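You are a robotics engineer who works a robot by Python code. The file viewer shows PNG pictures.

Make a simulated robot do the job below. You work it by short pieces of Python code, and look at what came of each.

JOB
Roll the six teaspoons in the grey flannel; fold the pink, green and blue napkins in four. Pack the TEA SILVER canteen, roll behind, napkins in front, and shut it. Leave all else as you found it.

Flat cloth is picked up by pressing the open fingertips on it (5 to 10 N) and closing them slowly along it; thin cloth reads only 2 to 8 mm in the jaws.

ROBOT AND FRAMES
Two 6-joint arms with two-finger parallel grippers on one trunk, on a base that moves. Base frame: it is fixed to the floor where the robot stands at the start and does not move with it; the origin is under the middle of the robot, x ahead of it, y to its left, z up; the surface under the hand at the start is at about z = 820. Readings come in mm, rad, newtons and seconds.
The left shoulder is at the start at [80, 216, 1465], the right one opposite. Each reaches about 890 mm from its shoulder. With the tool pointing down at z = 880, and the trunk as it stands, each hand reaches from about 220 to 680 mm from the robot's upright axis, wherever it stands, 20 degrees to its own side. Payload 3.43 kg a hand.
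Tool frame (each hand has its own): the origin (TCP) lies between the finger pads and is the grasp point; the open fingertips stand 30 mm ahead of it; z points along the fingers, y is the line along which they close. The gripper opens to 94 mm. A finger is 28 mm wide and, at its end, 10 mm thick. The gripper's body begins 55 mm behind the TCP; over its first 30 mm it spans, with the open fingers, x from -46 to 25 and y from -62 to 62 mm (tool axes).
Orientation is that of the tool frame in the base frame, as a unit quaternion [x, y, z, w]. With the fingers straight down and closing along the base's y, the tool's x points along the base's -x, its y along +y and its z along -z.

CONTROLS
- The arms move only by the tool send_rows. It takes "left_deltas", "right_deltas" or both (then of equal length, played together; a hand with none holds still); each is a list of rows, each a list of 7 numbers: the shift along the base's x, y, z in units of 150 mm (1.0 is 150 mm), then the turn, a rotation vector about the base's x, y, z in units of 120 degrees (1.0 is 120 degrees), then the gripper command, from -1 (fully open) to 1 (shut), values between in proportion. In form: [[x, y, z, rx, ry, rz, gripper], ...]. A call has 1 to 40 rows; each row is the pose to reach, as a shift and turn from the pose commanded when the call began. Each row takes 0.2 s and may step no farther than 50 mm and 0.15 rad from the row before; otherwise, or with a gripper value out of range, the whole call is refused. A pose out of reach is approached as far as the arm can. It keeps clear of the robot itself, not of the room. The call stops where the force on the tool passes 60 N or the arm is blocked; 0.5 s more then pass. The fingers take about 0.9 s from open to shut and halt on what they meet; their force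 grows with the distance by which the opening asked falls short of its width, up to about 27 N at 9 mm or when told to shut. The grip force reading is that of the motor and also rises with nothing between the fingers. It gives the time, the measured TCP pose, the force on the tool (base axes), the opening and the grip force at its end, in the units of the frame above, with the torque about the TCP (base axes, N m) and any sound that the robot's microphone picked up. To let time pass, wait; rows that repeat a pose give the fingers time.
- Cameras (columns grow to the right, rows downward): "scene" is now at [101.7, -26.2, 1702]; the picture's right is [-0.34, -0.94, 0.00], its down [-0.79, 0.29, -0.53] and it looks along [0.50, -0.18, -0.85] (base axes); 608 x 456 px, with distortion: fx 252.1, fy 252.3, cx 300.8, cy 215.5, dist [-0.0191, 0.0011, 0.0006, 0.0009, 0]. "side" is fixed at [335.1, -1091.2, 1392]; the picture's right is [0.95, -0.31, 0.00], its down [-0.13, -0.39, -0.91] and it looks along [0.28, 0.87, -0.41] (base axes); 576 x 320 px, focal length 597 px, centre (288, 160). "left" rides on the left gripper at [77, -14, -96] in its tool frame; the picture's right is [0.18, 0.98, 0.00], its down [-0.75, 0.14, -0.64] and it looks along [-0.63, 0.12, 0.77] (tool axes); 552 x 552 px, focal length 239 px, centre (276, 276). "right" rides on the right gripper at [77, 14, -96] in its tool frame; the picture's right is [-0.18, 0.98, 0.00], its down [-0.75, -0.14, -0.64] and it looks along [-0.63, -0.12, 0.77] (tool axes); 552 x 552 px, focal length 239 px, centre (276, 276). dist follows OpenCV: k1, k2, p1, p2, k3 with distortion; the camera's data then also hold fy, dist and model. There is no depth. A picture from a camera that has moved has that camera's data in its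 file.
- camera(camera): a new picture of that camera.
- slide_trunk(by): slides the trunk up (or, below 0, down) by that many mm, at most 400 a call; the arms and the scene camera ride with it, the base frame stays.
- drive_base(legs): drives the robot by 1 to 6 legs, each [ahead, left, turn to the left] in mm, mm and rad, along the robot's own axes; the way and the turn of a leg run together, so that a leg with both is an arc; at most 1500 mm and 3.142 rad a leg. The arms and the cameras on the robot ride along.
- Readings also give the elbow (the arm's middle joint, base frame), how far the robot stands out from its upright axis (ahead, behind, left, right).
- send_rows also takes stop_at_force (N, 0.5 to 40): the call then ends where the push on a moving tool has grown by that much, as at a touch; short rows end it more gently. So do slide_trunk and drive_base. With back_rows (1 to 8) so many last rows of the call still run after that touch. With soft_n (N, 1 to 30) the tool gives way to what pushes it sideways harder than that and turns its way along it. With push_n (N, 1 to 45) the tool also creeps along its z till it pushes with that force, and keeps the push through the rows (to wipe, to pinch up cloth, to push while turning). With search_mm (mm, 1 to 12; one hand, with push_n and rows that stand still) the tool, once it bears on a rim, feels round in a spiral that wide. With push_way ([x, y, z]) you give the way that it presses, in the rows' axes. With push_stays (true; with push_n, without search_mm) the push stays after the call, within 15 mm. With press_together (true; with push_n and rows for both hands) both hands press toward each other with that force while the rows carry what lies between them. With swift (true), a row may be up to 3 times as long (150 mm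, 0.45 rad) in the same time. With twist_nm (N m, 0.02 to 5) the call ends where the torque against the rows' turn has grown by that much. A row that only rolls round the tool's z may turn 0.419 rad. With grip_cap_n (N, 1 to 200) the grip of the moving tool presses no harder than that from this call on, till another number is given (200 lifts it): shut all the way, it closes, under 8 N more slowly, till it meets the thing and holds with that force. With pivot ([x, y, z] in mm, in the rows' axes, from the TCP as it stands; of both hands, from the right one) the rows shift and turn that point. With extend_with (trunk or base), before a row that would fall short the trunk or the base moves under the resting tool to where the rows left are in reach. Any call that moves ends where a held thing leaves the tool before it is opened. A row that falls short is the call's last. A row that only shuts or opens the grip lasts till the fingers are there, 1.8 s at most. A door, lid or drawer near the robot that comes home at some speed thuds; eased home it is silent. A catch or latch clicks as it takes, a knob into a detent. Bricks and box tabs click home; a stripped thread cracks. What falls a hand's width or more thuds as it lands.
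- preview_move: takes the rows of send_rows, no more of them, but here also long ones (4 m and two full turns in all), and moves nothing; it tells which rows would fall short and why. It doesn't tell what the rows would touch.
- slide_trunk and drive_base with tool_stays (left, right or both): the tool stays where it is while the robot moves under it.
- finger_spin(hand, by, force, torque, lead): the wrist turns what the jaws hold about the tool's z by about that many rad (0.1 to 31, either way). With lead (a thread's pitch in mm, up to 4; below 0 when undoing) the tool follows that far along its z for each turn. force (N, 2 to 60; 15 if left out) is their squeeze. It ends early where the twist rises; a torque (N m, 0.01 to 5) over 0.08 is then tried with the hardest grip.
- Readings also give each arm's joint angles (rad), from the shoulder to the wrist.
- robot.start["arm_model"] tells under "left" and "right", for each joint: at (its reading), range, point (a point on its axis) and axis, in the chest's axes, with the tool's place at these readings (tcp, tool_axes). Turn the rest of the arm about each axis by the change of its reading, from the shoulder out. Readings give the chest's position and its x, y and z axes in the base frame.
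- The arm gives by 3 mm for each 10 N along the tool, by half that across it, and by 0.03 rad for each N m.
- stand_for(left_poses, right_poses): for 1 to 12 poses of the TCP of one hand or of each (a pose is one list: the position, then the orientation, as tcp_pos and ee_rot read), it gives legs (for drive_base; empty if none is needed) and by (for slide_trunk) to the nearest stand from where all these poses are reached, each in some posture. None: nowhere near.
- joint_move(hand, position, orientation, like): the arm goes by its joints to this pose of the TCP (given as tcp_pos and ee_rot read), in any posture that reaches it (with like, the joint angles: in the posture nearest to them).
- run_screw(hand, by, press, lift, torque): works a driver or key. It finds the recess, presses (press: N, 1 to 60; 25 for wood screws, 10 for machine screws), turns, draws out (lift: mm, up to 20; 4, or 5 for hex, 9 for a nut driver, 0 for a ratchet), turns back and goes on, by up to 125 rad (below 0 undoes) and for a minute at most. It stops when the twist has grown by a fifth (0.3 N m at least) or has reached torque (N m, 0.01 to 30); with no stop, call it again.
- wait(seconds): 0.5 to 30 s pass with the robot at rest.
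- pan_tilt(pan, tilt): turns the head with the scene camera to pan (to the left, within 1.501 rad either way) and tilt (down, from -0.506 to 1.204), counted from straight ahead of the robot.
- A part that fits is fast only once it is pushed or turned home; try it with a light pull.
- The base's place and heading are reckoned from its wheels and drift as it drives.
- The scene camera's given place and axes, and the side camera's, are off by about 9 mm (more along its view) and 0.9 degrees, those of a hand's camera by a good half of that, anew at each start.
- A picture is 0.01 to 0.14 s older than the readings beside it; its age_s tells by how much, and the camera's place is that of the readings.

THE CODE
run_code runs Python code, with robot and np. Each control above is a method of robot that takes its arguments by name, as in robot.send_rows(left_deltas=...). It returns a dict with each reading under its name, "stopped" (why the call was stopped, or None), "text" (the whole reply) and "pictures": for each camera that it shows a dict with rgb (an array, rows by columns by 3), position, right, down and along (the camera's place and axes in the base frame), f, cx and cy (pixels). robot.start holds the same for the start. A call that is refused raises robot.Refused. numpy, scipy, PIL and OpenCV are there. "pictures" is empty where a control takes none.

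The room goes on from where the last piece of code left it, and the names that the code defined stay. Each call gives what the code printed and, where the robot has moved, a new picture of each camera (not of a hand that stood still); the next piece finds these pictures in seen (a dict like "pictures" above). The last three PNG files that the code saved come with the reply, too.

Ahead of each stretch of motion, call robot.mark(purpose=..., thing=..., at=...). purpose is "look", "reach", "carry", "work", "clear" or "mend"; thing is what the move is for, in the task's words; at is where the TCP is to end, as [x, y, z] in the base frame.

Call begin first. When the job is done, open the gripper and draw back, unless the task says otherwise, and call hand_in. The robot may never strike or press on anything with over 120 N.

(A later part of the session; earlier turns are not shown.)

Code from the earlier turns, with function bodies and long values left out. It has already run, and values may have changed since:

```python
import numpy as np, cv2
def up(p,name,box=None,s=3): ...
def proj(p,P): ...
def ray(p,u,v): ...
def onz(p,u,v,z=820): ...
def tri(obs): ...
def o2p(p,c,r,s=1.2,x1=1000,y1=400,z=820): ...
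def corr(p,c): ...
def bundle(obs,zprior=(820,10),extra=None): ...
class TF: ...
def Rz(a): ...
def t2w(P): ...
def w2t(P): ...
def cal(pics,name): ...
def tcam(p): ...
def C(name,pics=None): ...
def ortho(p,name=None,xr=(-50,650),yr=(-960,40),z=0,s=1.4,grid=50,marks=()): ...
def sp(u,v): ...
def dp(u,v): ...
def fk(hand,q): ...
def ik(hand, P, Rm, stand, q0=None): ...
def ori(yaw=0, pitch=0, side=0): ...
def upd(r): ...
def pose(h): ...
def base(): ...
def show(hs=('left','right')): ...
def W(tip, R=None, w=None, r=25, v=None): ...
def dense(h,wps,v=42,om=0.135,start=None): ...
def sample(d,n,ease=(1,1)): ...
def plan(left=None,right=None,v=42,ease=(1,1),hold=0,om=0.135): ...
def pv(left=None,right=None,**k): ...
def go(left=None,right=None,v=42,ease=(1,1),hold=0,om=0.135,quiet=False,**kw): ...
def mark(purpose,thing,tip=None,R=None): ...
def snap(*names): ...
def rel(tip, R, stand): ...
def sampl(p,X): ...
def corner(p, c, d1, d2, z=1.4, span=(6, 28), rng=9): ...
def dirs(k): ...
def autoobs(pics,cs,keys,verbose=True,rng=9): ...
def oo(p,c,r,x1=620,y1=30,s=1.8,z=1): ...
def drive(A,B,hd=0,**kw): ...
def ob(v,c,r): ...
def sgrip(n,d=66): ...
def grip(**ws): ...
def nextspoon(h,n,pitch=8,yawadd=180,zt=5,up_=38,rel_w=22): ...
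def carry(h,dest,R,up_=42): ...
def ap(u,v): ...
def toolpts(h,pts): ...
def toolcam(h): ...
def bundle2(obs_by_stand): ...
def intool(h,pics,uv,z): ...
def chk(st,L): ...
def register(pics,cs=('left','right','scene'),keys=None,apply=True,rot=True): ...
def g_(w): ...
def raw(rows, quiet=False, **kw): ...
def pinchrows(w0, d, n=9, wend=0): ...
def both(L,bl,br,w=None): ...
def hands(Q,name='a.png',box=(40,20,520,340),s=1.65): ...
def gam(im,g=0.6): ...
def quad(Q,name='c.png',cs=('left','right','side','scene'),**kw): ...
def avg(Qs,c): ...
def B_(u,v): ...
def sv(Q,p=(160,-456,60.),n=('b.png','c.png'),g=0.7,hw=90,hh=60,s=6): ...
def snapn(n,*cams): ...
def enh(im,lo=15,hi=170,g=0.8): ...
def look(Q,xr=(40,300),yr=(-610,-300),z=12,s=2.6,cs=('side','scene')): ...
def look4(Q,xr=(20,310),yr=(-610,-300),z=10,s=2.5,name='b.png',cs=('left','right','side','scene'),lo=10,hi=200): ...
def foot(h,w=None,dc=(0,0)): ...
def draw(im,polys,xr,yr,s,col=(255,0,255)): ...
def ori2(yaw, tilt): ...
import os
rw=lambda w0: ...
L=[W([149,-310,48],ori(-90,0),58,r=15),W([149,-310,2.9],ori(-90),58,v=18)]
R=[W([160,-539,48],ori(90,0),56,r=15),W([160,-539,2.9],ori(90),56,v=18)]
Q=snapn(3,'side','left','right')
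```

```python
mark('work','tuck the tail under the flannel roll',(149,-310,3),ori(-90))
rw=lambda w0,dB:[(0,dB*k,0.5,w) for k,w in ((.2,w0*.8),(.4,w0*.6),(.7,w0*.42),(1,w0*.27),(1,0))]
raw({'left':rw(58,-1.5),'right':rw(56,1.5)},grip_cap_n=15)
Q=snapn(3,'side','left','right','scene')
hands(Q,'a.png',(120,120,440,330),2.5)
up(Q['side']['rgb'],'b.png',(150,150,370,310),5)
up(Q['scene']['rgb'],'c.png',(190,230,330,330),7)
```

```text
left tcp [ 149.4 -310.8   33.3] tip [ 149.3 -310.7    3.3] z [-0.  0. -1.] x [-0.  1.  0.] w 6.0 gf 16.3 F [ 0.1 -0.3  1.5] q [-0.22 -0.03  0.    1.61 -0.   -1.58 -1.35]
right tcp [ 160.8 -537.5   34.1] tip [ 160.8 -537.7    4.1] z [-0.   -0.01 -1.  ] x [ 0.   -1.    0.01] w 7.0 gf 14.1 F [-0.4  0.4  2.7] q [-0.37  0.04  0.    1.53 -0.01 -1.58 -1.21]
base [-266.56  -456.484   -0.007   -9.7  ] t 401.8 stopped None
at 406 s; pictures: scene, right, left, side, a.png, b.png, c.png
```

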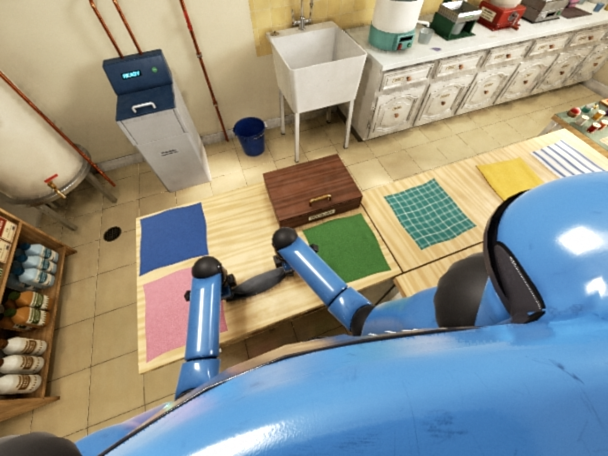

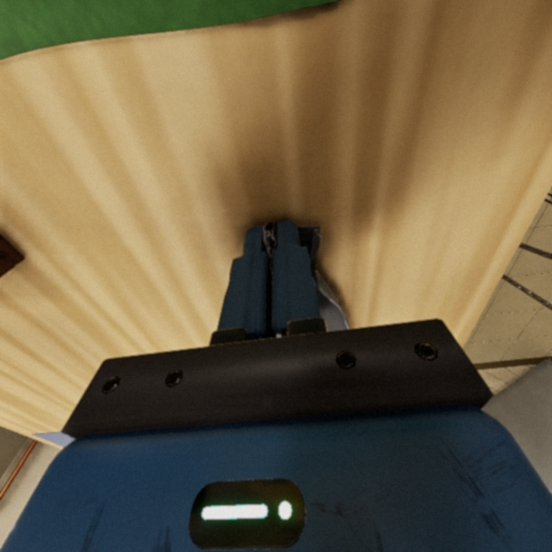

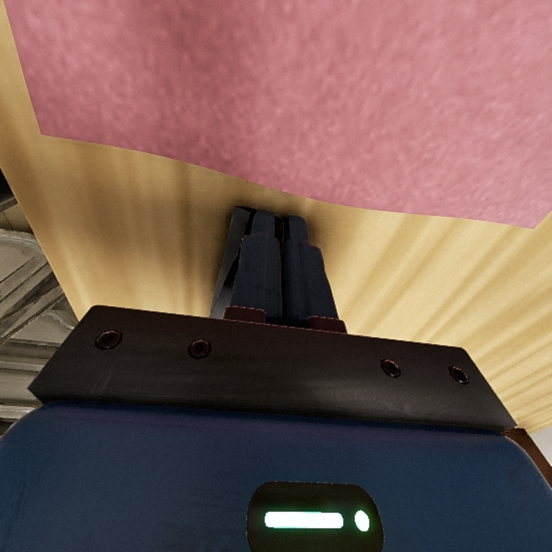

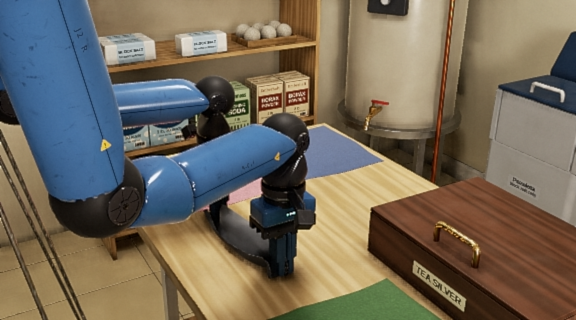

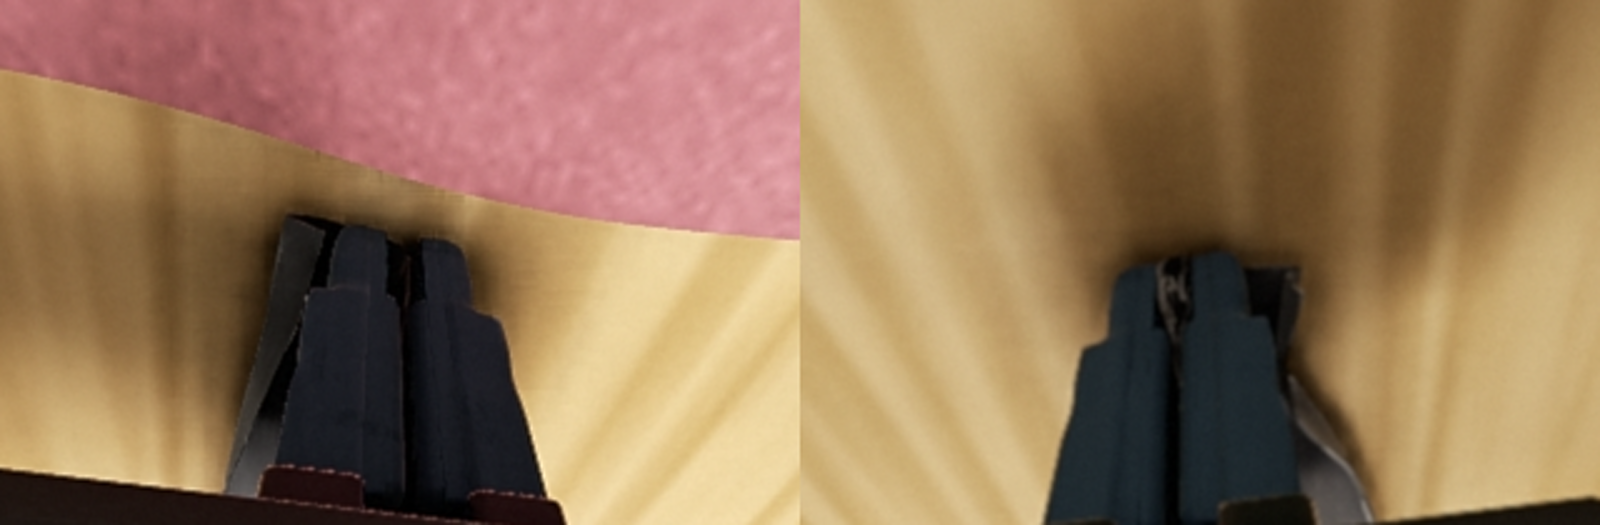

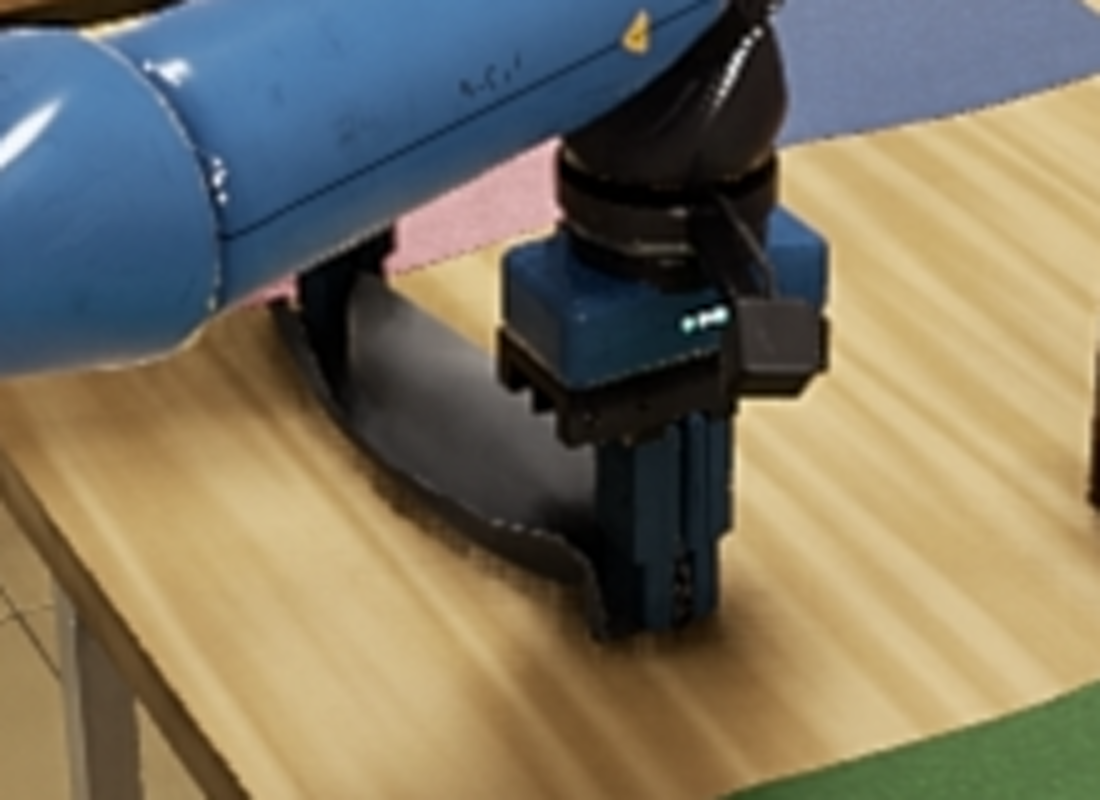

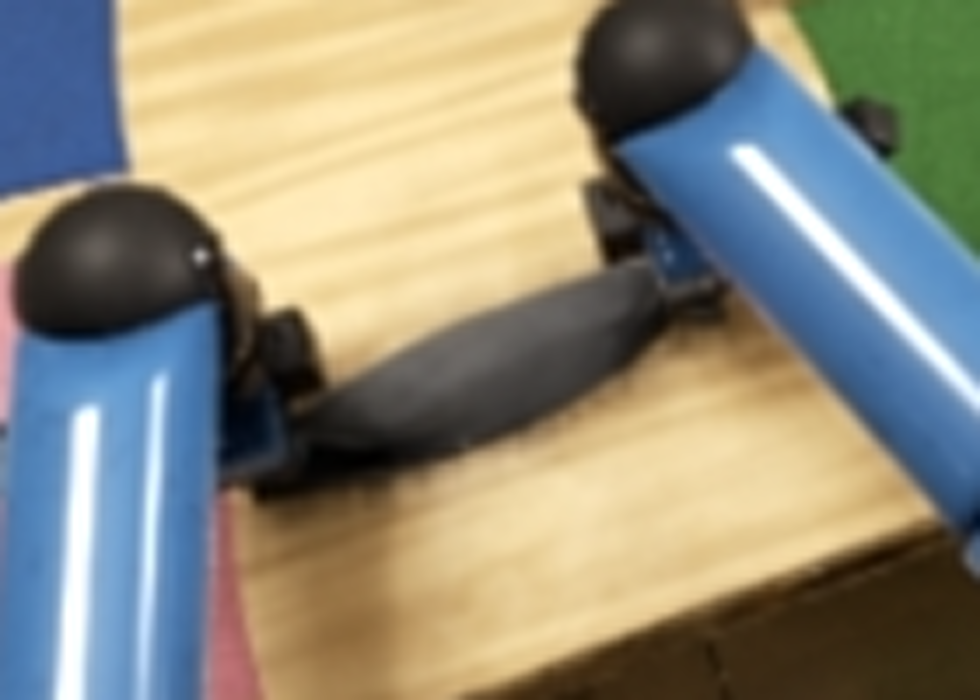

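```python
mark('work','tuck the tail under the flannel roll',(168,-312,38),ori(-90))
L=[W([153,-311.5,20],ori(-90),r=10),W([168,-312.5,38],ori(-90))]
R=[W([163,-537,21],ori(90),r=10),W([174,-536,38],ori(90))]
go(L,R,v=10)
Q=snapn(3,'side','left','right','scene')
hands(Q,'a.png',(120,120,440,330),2.5)
up(gam(Q['side']['rgb'],.7),'b.png',(150,150,370,310),5)
up(Q['scene']['rgb'],'c.png',(190,230,330,330),7)
```

```text
["left joints allow a turn about the tool's z of: [1.571, -4.363]", "right joints allow a turn about the tool's z of: [4.189, -1.745]"]
left tcp [ 167.9 -312.7   67.6] tip [ 168.1 -312.6   37.6] z [ 0.01  0.   -1.  ] x [-0.  1.  0.] w 6.0 gf 15.5 F [-0.7 -1.1 -1.2] q [-0.21  0.01  0.    1.68 -0.   -1.68 -1.36]
right tcp [ 173.6 -535.8   66.8] tip [ 173.7 -535.8   36.8] z [ 0. -0. -1.] x [ 0. -1.  0.] w 6.5 gf 15.4 F [ 0.5  0.6 -0.7] q [-0.36  0.07  0.    1.6  -0.   -1.67 -1.22]
base [-266.56  -456.484   -0.007   -9.7  ] t 407.9 stopped None
at 409 s; pictures: scene, right, left, side, a.png, b.png, c.png
```

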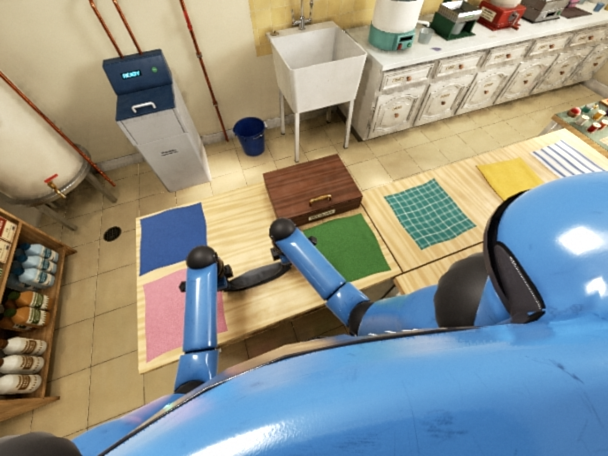

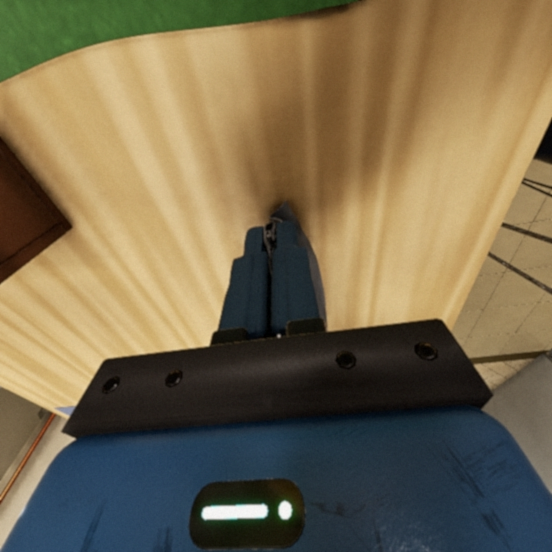

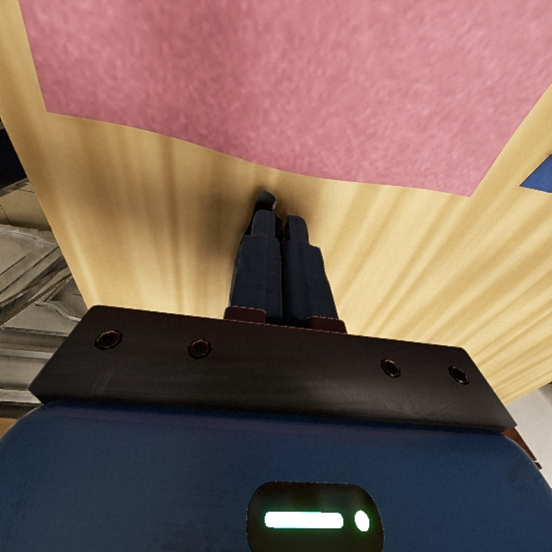

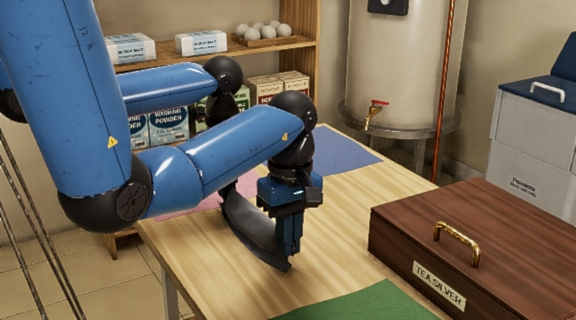

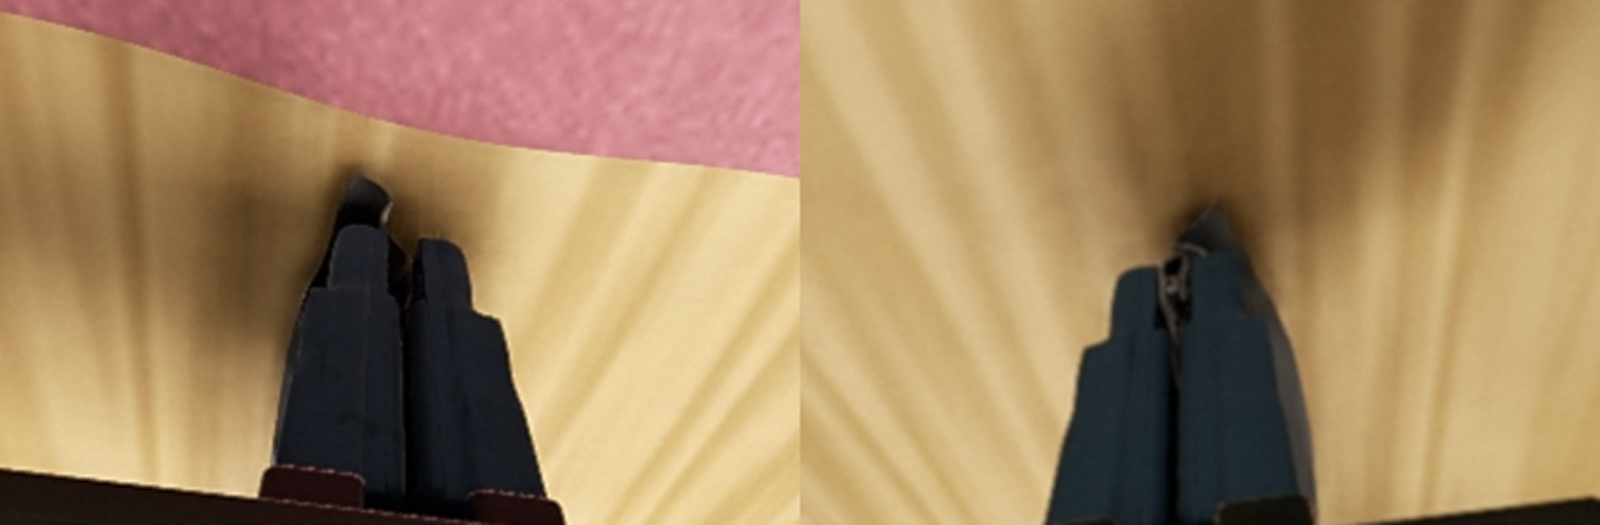

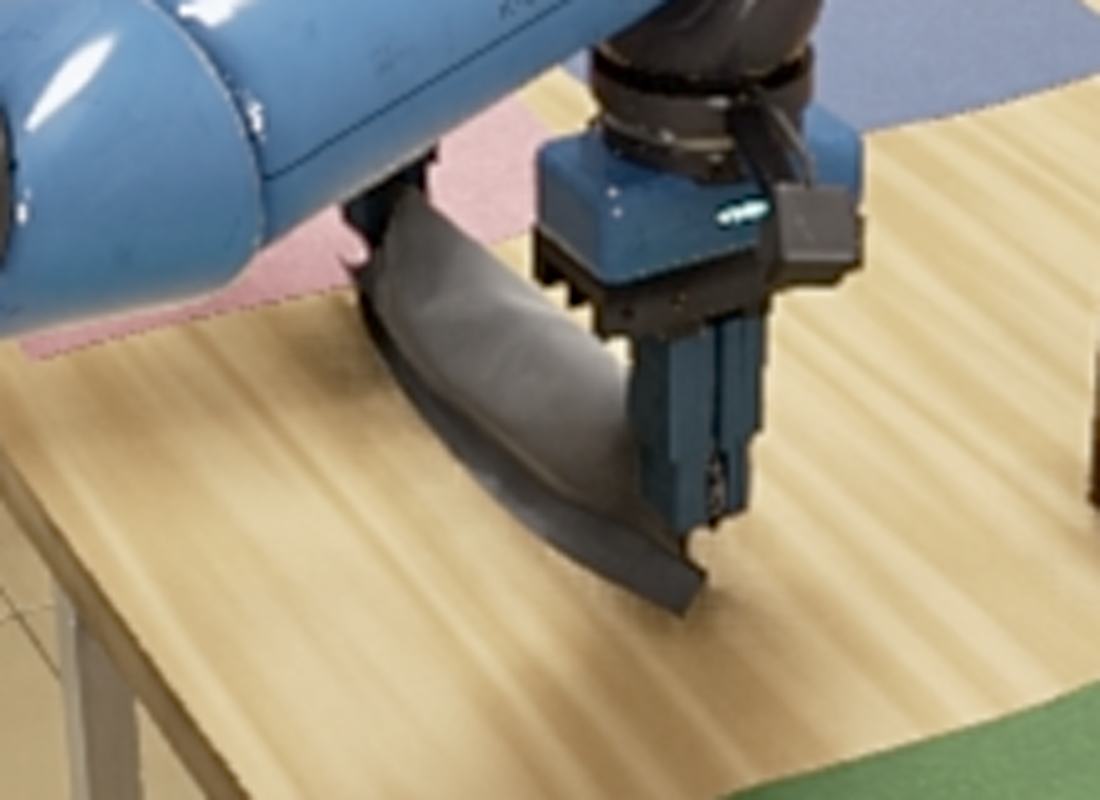

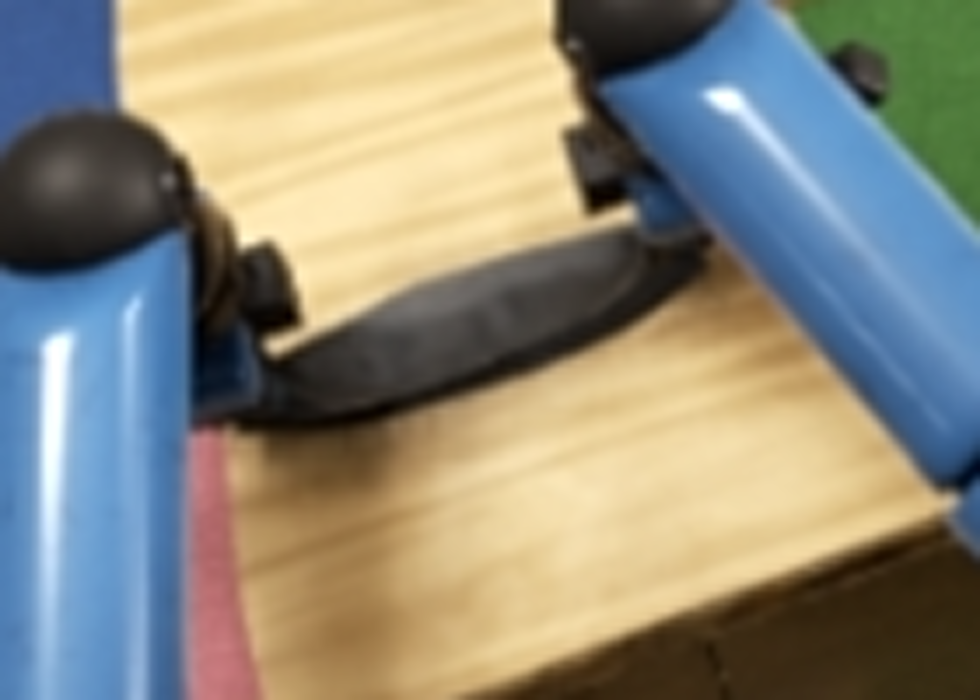

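```python
Q=snapn(5,'side','left','right','scene')
pr=C('right',Q);pl=C('left',Q);ps=C('side',Q);pc=C('scene',Q)
print(tri([(pr,120+417/2.5,120+203/2.5),(ps,150+683/5,150+615/5)]))
# tail edge curve in the side picture against its outline in the scene picture
sc=[(190+x/7,230+y/7) for x,y in ((250,428),(320,425),(400,409),(480,383),(560,352),(620,324),(680,284))]
sd=[(150+x/5,150+y/5) for x,y in ((362,310),(392,375),(430,428),(470,473),(520,520),(570,556),(630,588),(683,615))]
from scipy.interpolate import interp1d
f=interp1d([s[1] for s in sd],[s[0] for s in sd],fill_value='extrapolate')
for u,v in sc:
    best=min((abs(proj(ps,onz(pc,u,v,z))[0]-f(proj(ps,onz(pc,u,v,z))[1])),z) for z in np.arange(0,50,.5))
    print(onz(pc,u,v,best[1]).round(0),round(best[0],2))
```

```text
(array([ 162.151, -546.983,    3.541]), [array([0.7, 0.5]), array([0.3, 0.1])])
[ 165. -299.    0.] 2.46
[ 154. -333.    0.] 0.7
[ 148. -373.    0.] 1.08
[ 146. -415.    0.] 2.21
[ 148. -458.    0.] 2.75
[ 151. -492.    0.] 2.16
[ 161. -528.    0.] 1.01
at 409 s; pictures: none, as the robot has not moved
```

```python
mark('work','tuck the tail under the flannel roll',(132,-312,26),ori(-90))
L=[W([160,-312.5,34],ori(-90),r=8),W([132,-312.5,26],ori(-90))]
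R=[W([165,-536,34],ori(90),r=8),W([135,-536,26],ori(90))]
go(L,R,v=10)
Q=snapn(3,'side','left','right','scene')
hands(Q,'a.png',(120,120,440,330),2.5)
up(gam(Q['side']['rgb'],.7),'b.png',(150,150,370,310),5)
up(Q['scene']['rgb'],'c.png',(190,230,330,330),7)
```

```text
["left joints allow a turn about the tool's z of: [1.571, -4.189]", "right joints allow a turn about the tool's z of: [4.189, -1.745]"]
left tcp [ 131.4 -312.7   56. ] tip [ 131.3 -312.8   26. ] z [-0. -0. -1.] x [-0.  1. -0.] w 6.0 gf 15.9 F [ 0.7 -2.  -0.8] q [-0.23 -0.08  0.    1.74  0.   -1.66 -1.34]
right tcp [ 135.5 -535.8   56.3] tip [ 135.3 -535.7   26.3] z [-0.  0. -1.] x [ 0. -1. -0.] w 6.5 gf 15.8 F [ 1.9 -0.9 -0.2] q [-0.39 -0.02  0.    1.68  0.   -1.66 -1.18]
base [-266.56  -456.484   -0.007   -9.7  ] t 410.3 stopped None
at 410 s; pictures: scene, right, left, side, a.png, b.png, c.png
```

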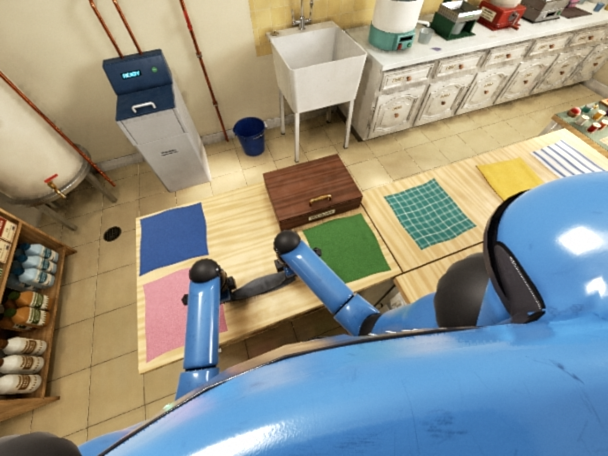

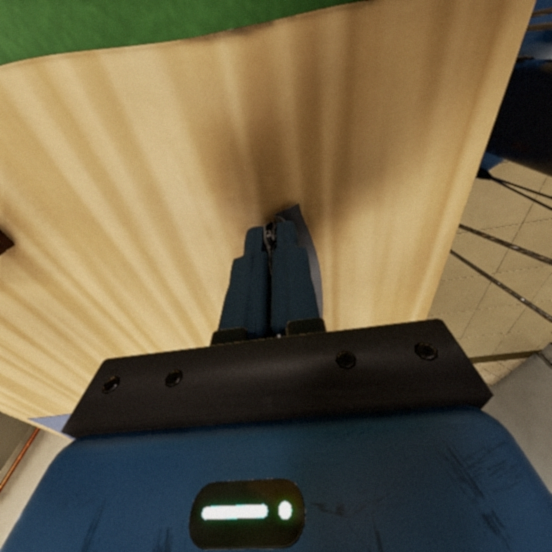

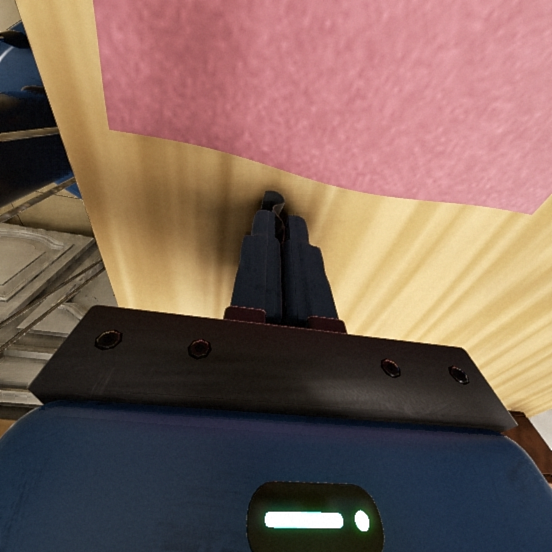

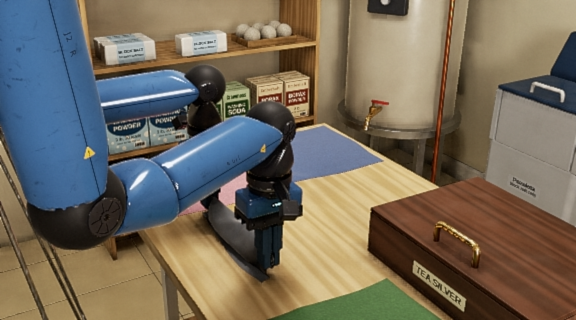

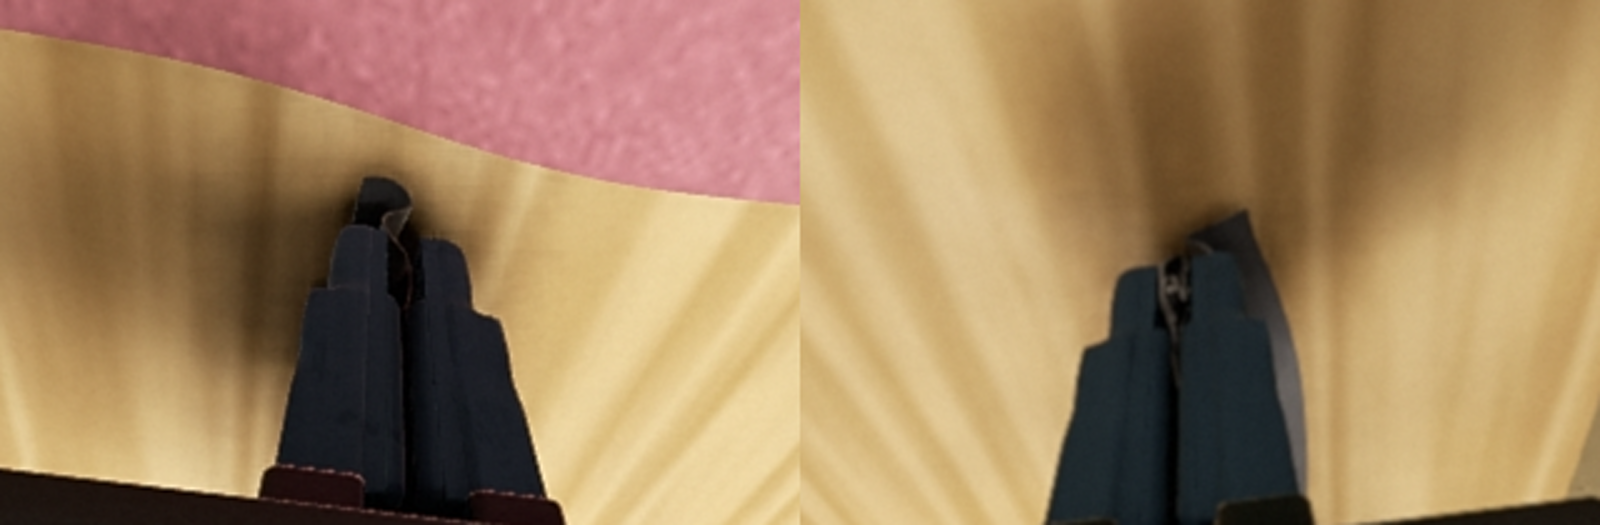

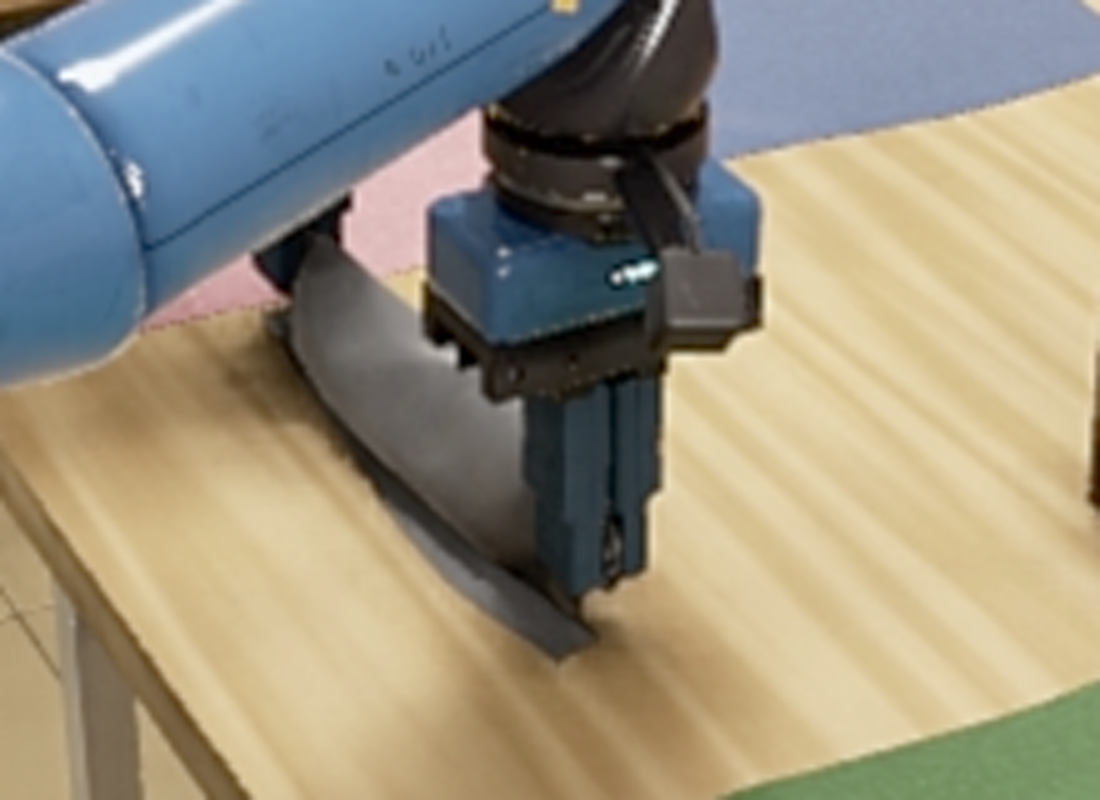

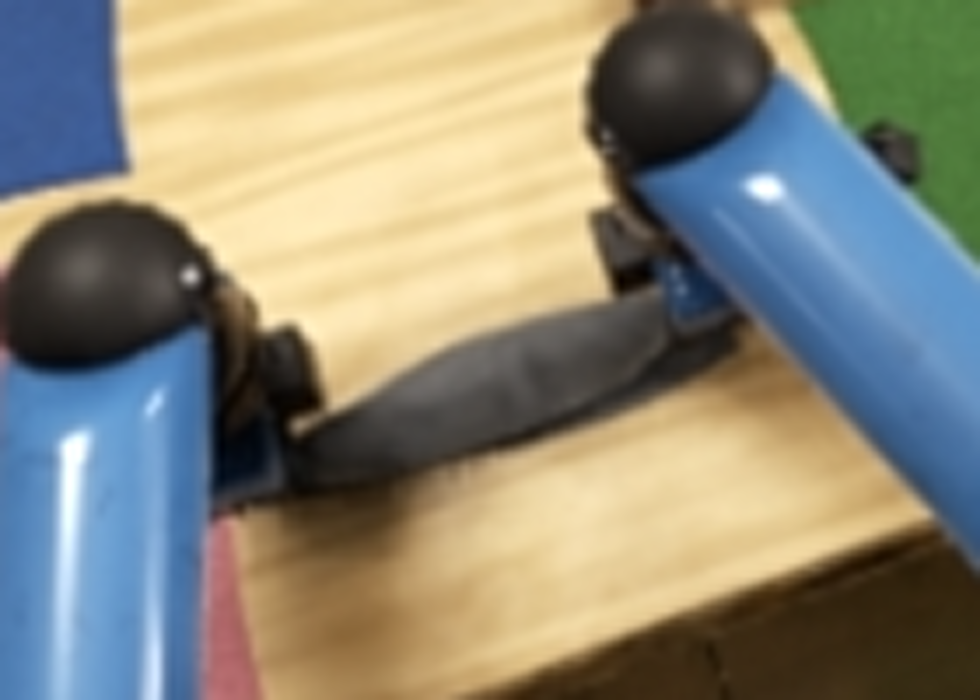

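```python
mark('work','tuck the tail under the flannel roll',(175,-312,46),ori(-90,50))
L=[W([150,-312.5,42],ori(-90,20),r=12),W([180,-312.5,44],ori(-90,52))]
R=[W([153,-536,42],ori(90,20),r=12),W([183,-536,44],ori(90,52))]
print(pv(L,R)['text'][:100])
go(L,R,v=12,om=0.11)
Q=snapn(3,'side','left','right','scene')
hands(Q,'a.png',(120,120,440,330),2.5)
up(gam(Q['side']['rgb'],.7),'b.png',(150,150,370,310),5)
up(Q['scene']['rgb'],'c.png',(190,230,330,330),7)
```

```text
9 rows: every row is in reach
every row is in reach
["left joints allow a turn about the tool's z of: [2.094, -3.84]", "right joints allow a turn about the tool's z of: [3.491, -2.443]"]
left tcp [ 156.6 -313.    62.8] tip [ 180.3 -313.    44.4] z [ 0.79 -0.   -0.61] x [0. 1. 0.] w 4.7 gf 15.9 F [ 1.4 -0.5  0.9] q [-0.4  -0.4   0.    1.78 -0.59 -0.58 -0.81]
right tcp [ 158.7 -535.8   62.4] tip [ 182.4 -535.8   44. ] z [ 0.79  0.   -0.61] x [ 0. -1. -0.] w 6.2 gf 15.7 F [ 0.7 -0.4 -1.6] q [-0.63 -0.32  0.    1.72 -0.75 -0.74 -0.55]
base [-266.56  -456.484   -0.007   -9.7  ] t 412.9 stopped None
at 417 s; pictures: scene, right, left, side, a.png, b.png, c.png
```

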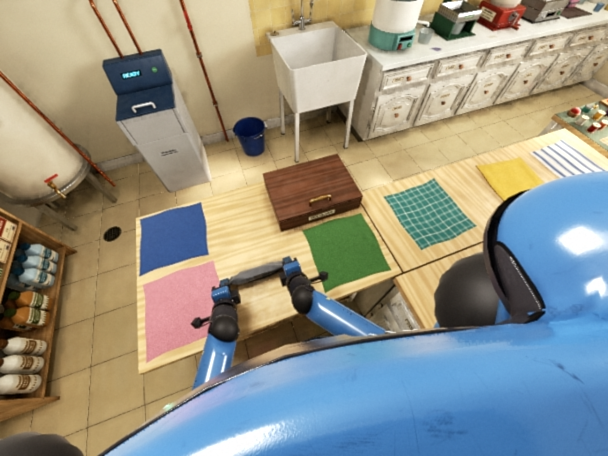

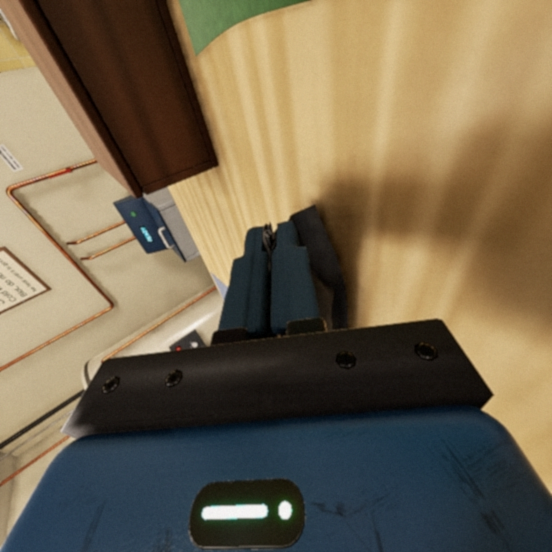

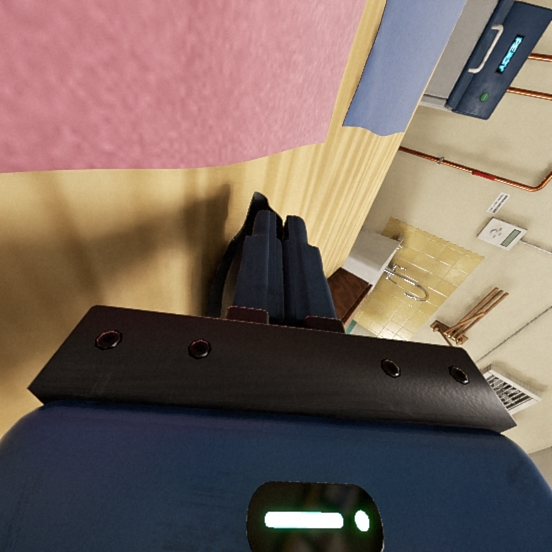

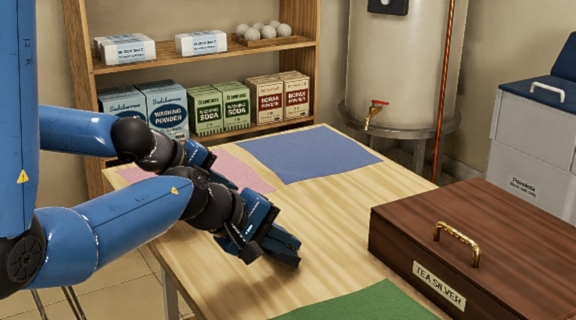

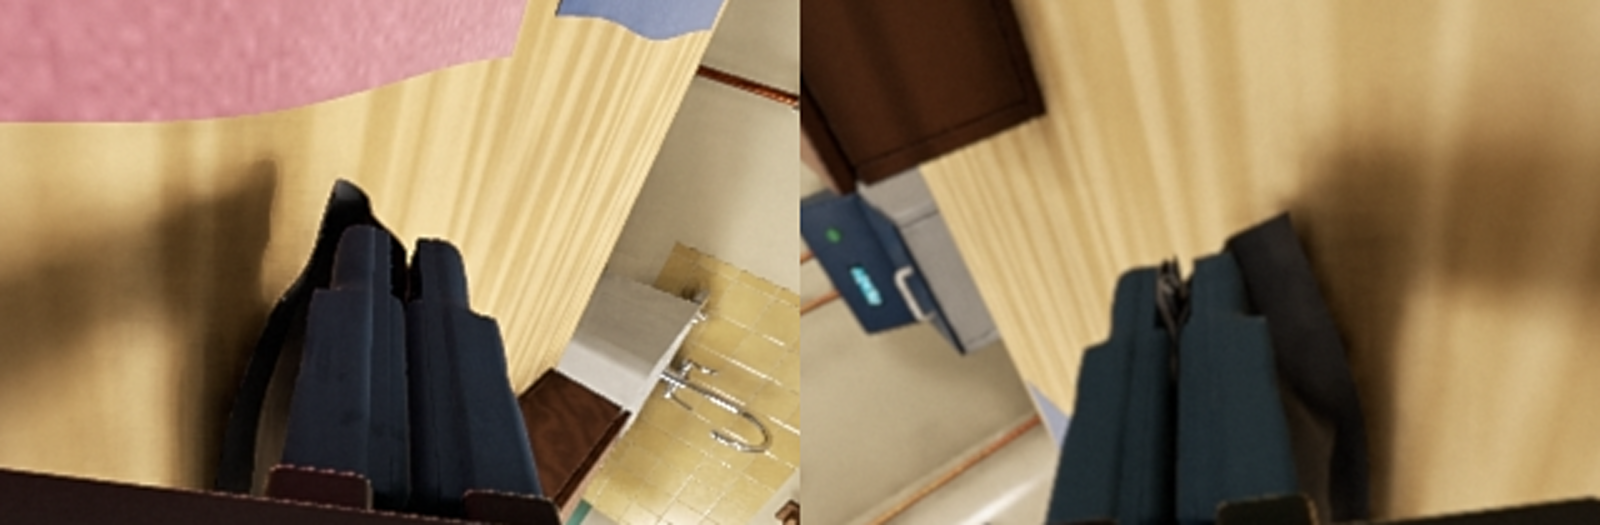

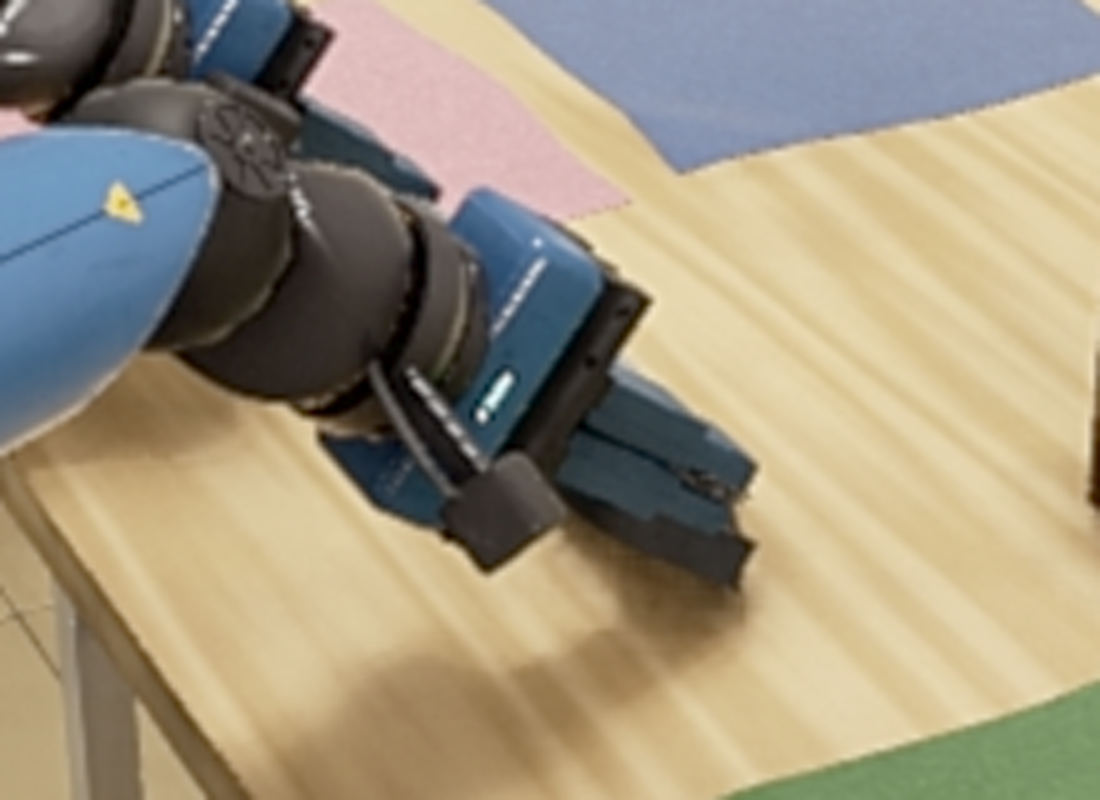

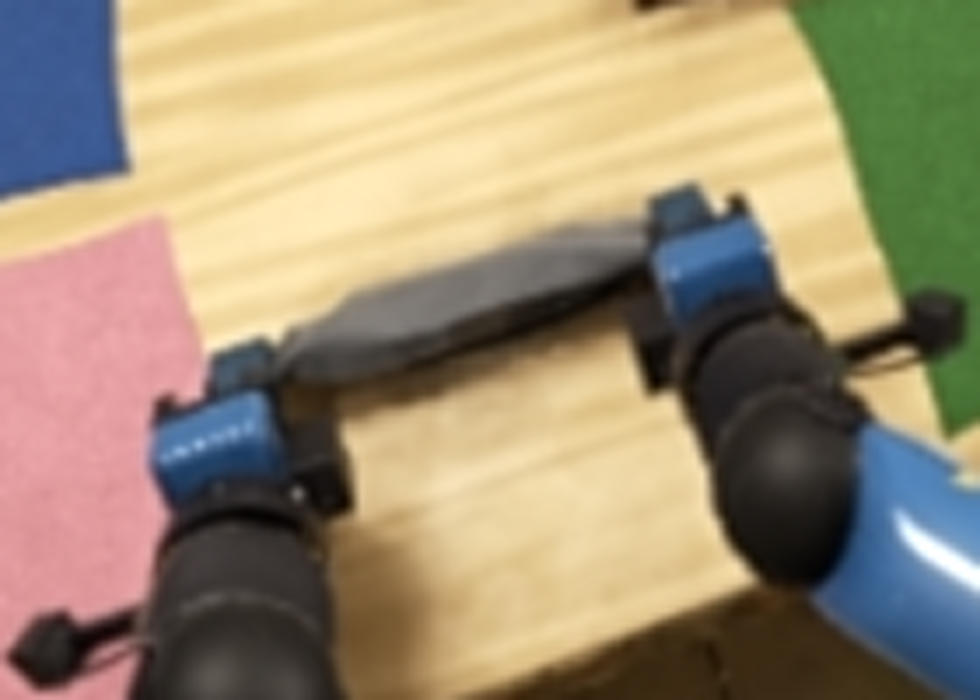

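```python
mark('work','tuck the tail under the flannel roll',(130,-312,17),ori(-90,52))
L=[W([170,-312.5,35],ori(-90,53),r=8),W([150,-312.5,27],ori(-90,53),r=8),W([130,-312.5,17],ori(-90,52))]
R=[W([172,-536,35],ori(90,53),r=8),W([152,-536,27],ori(90,53),r=8),W([132,-536,17],ori(90,52))]
go(L,R,v=9)
Q=snapn(3,'side','left','right','scene')
hands(Q,'a.png',(120,120,440,330),2.5)
up(gam(Q['side']['rgb'],.7),'b.png',(150,150,370,310),5)
up(Q['scene']['rgb'],'c.png',(190,230,330,330),7)
```

```text
["left joints allow a turn about the tool's z of: [2.443, -3.491]", "right joints allow a turn about the tool's z of: [3.142, -2.618]"]
left tcp [ 106.3 -311.3   35.1] tip [ 129.9 -311.3   16.6] z [ 0.79  0.   -0.62] x [-0.  1.  0.] w 4.7 gf 15.9 F [ 1.5 -0.8  1.7] q [-0.52 -0.49  0.    1.74 -0.82 -0.56 -0.5 ]
right tcp [ 108.6 -536.2   35.5] tip [ 132.3 -536.2   17.1] z [ 0.79  0.   -0.61] x [-0. -1. -0.] w 6.2 gf 14.6 F [ 1.6 -1.4  1.2] q [-0.78 -0.4   0.    1.68 -0.91 -0.78 -0.28]
base [-266.56  -456.484   -0.007   -9.7  ] t 419.4 stopped None
at 423 s; pictures: scene, right, left, side, a.png, b.png, c.png
```

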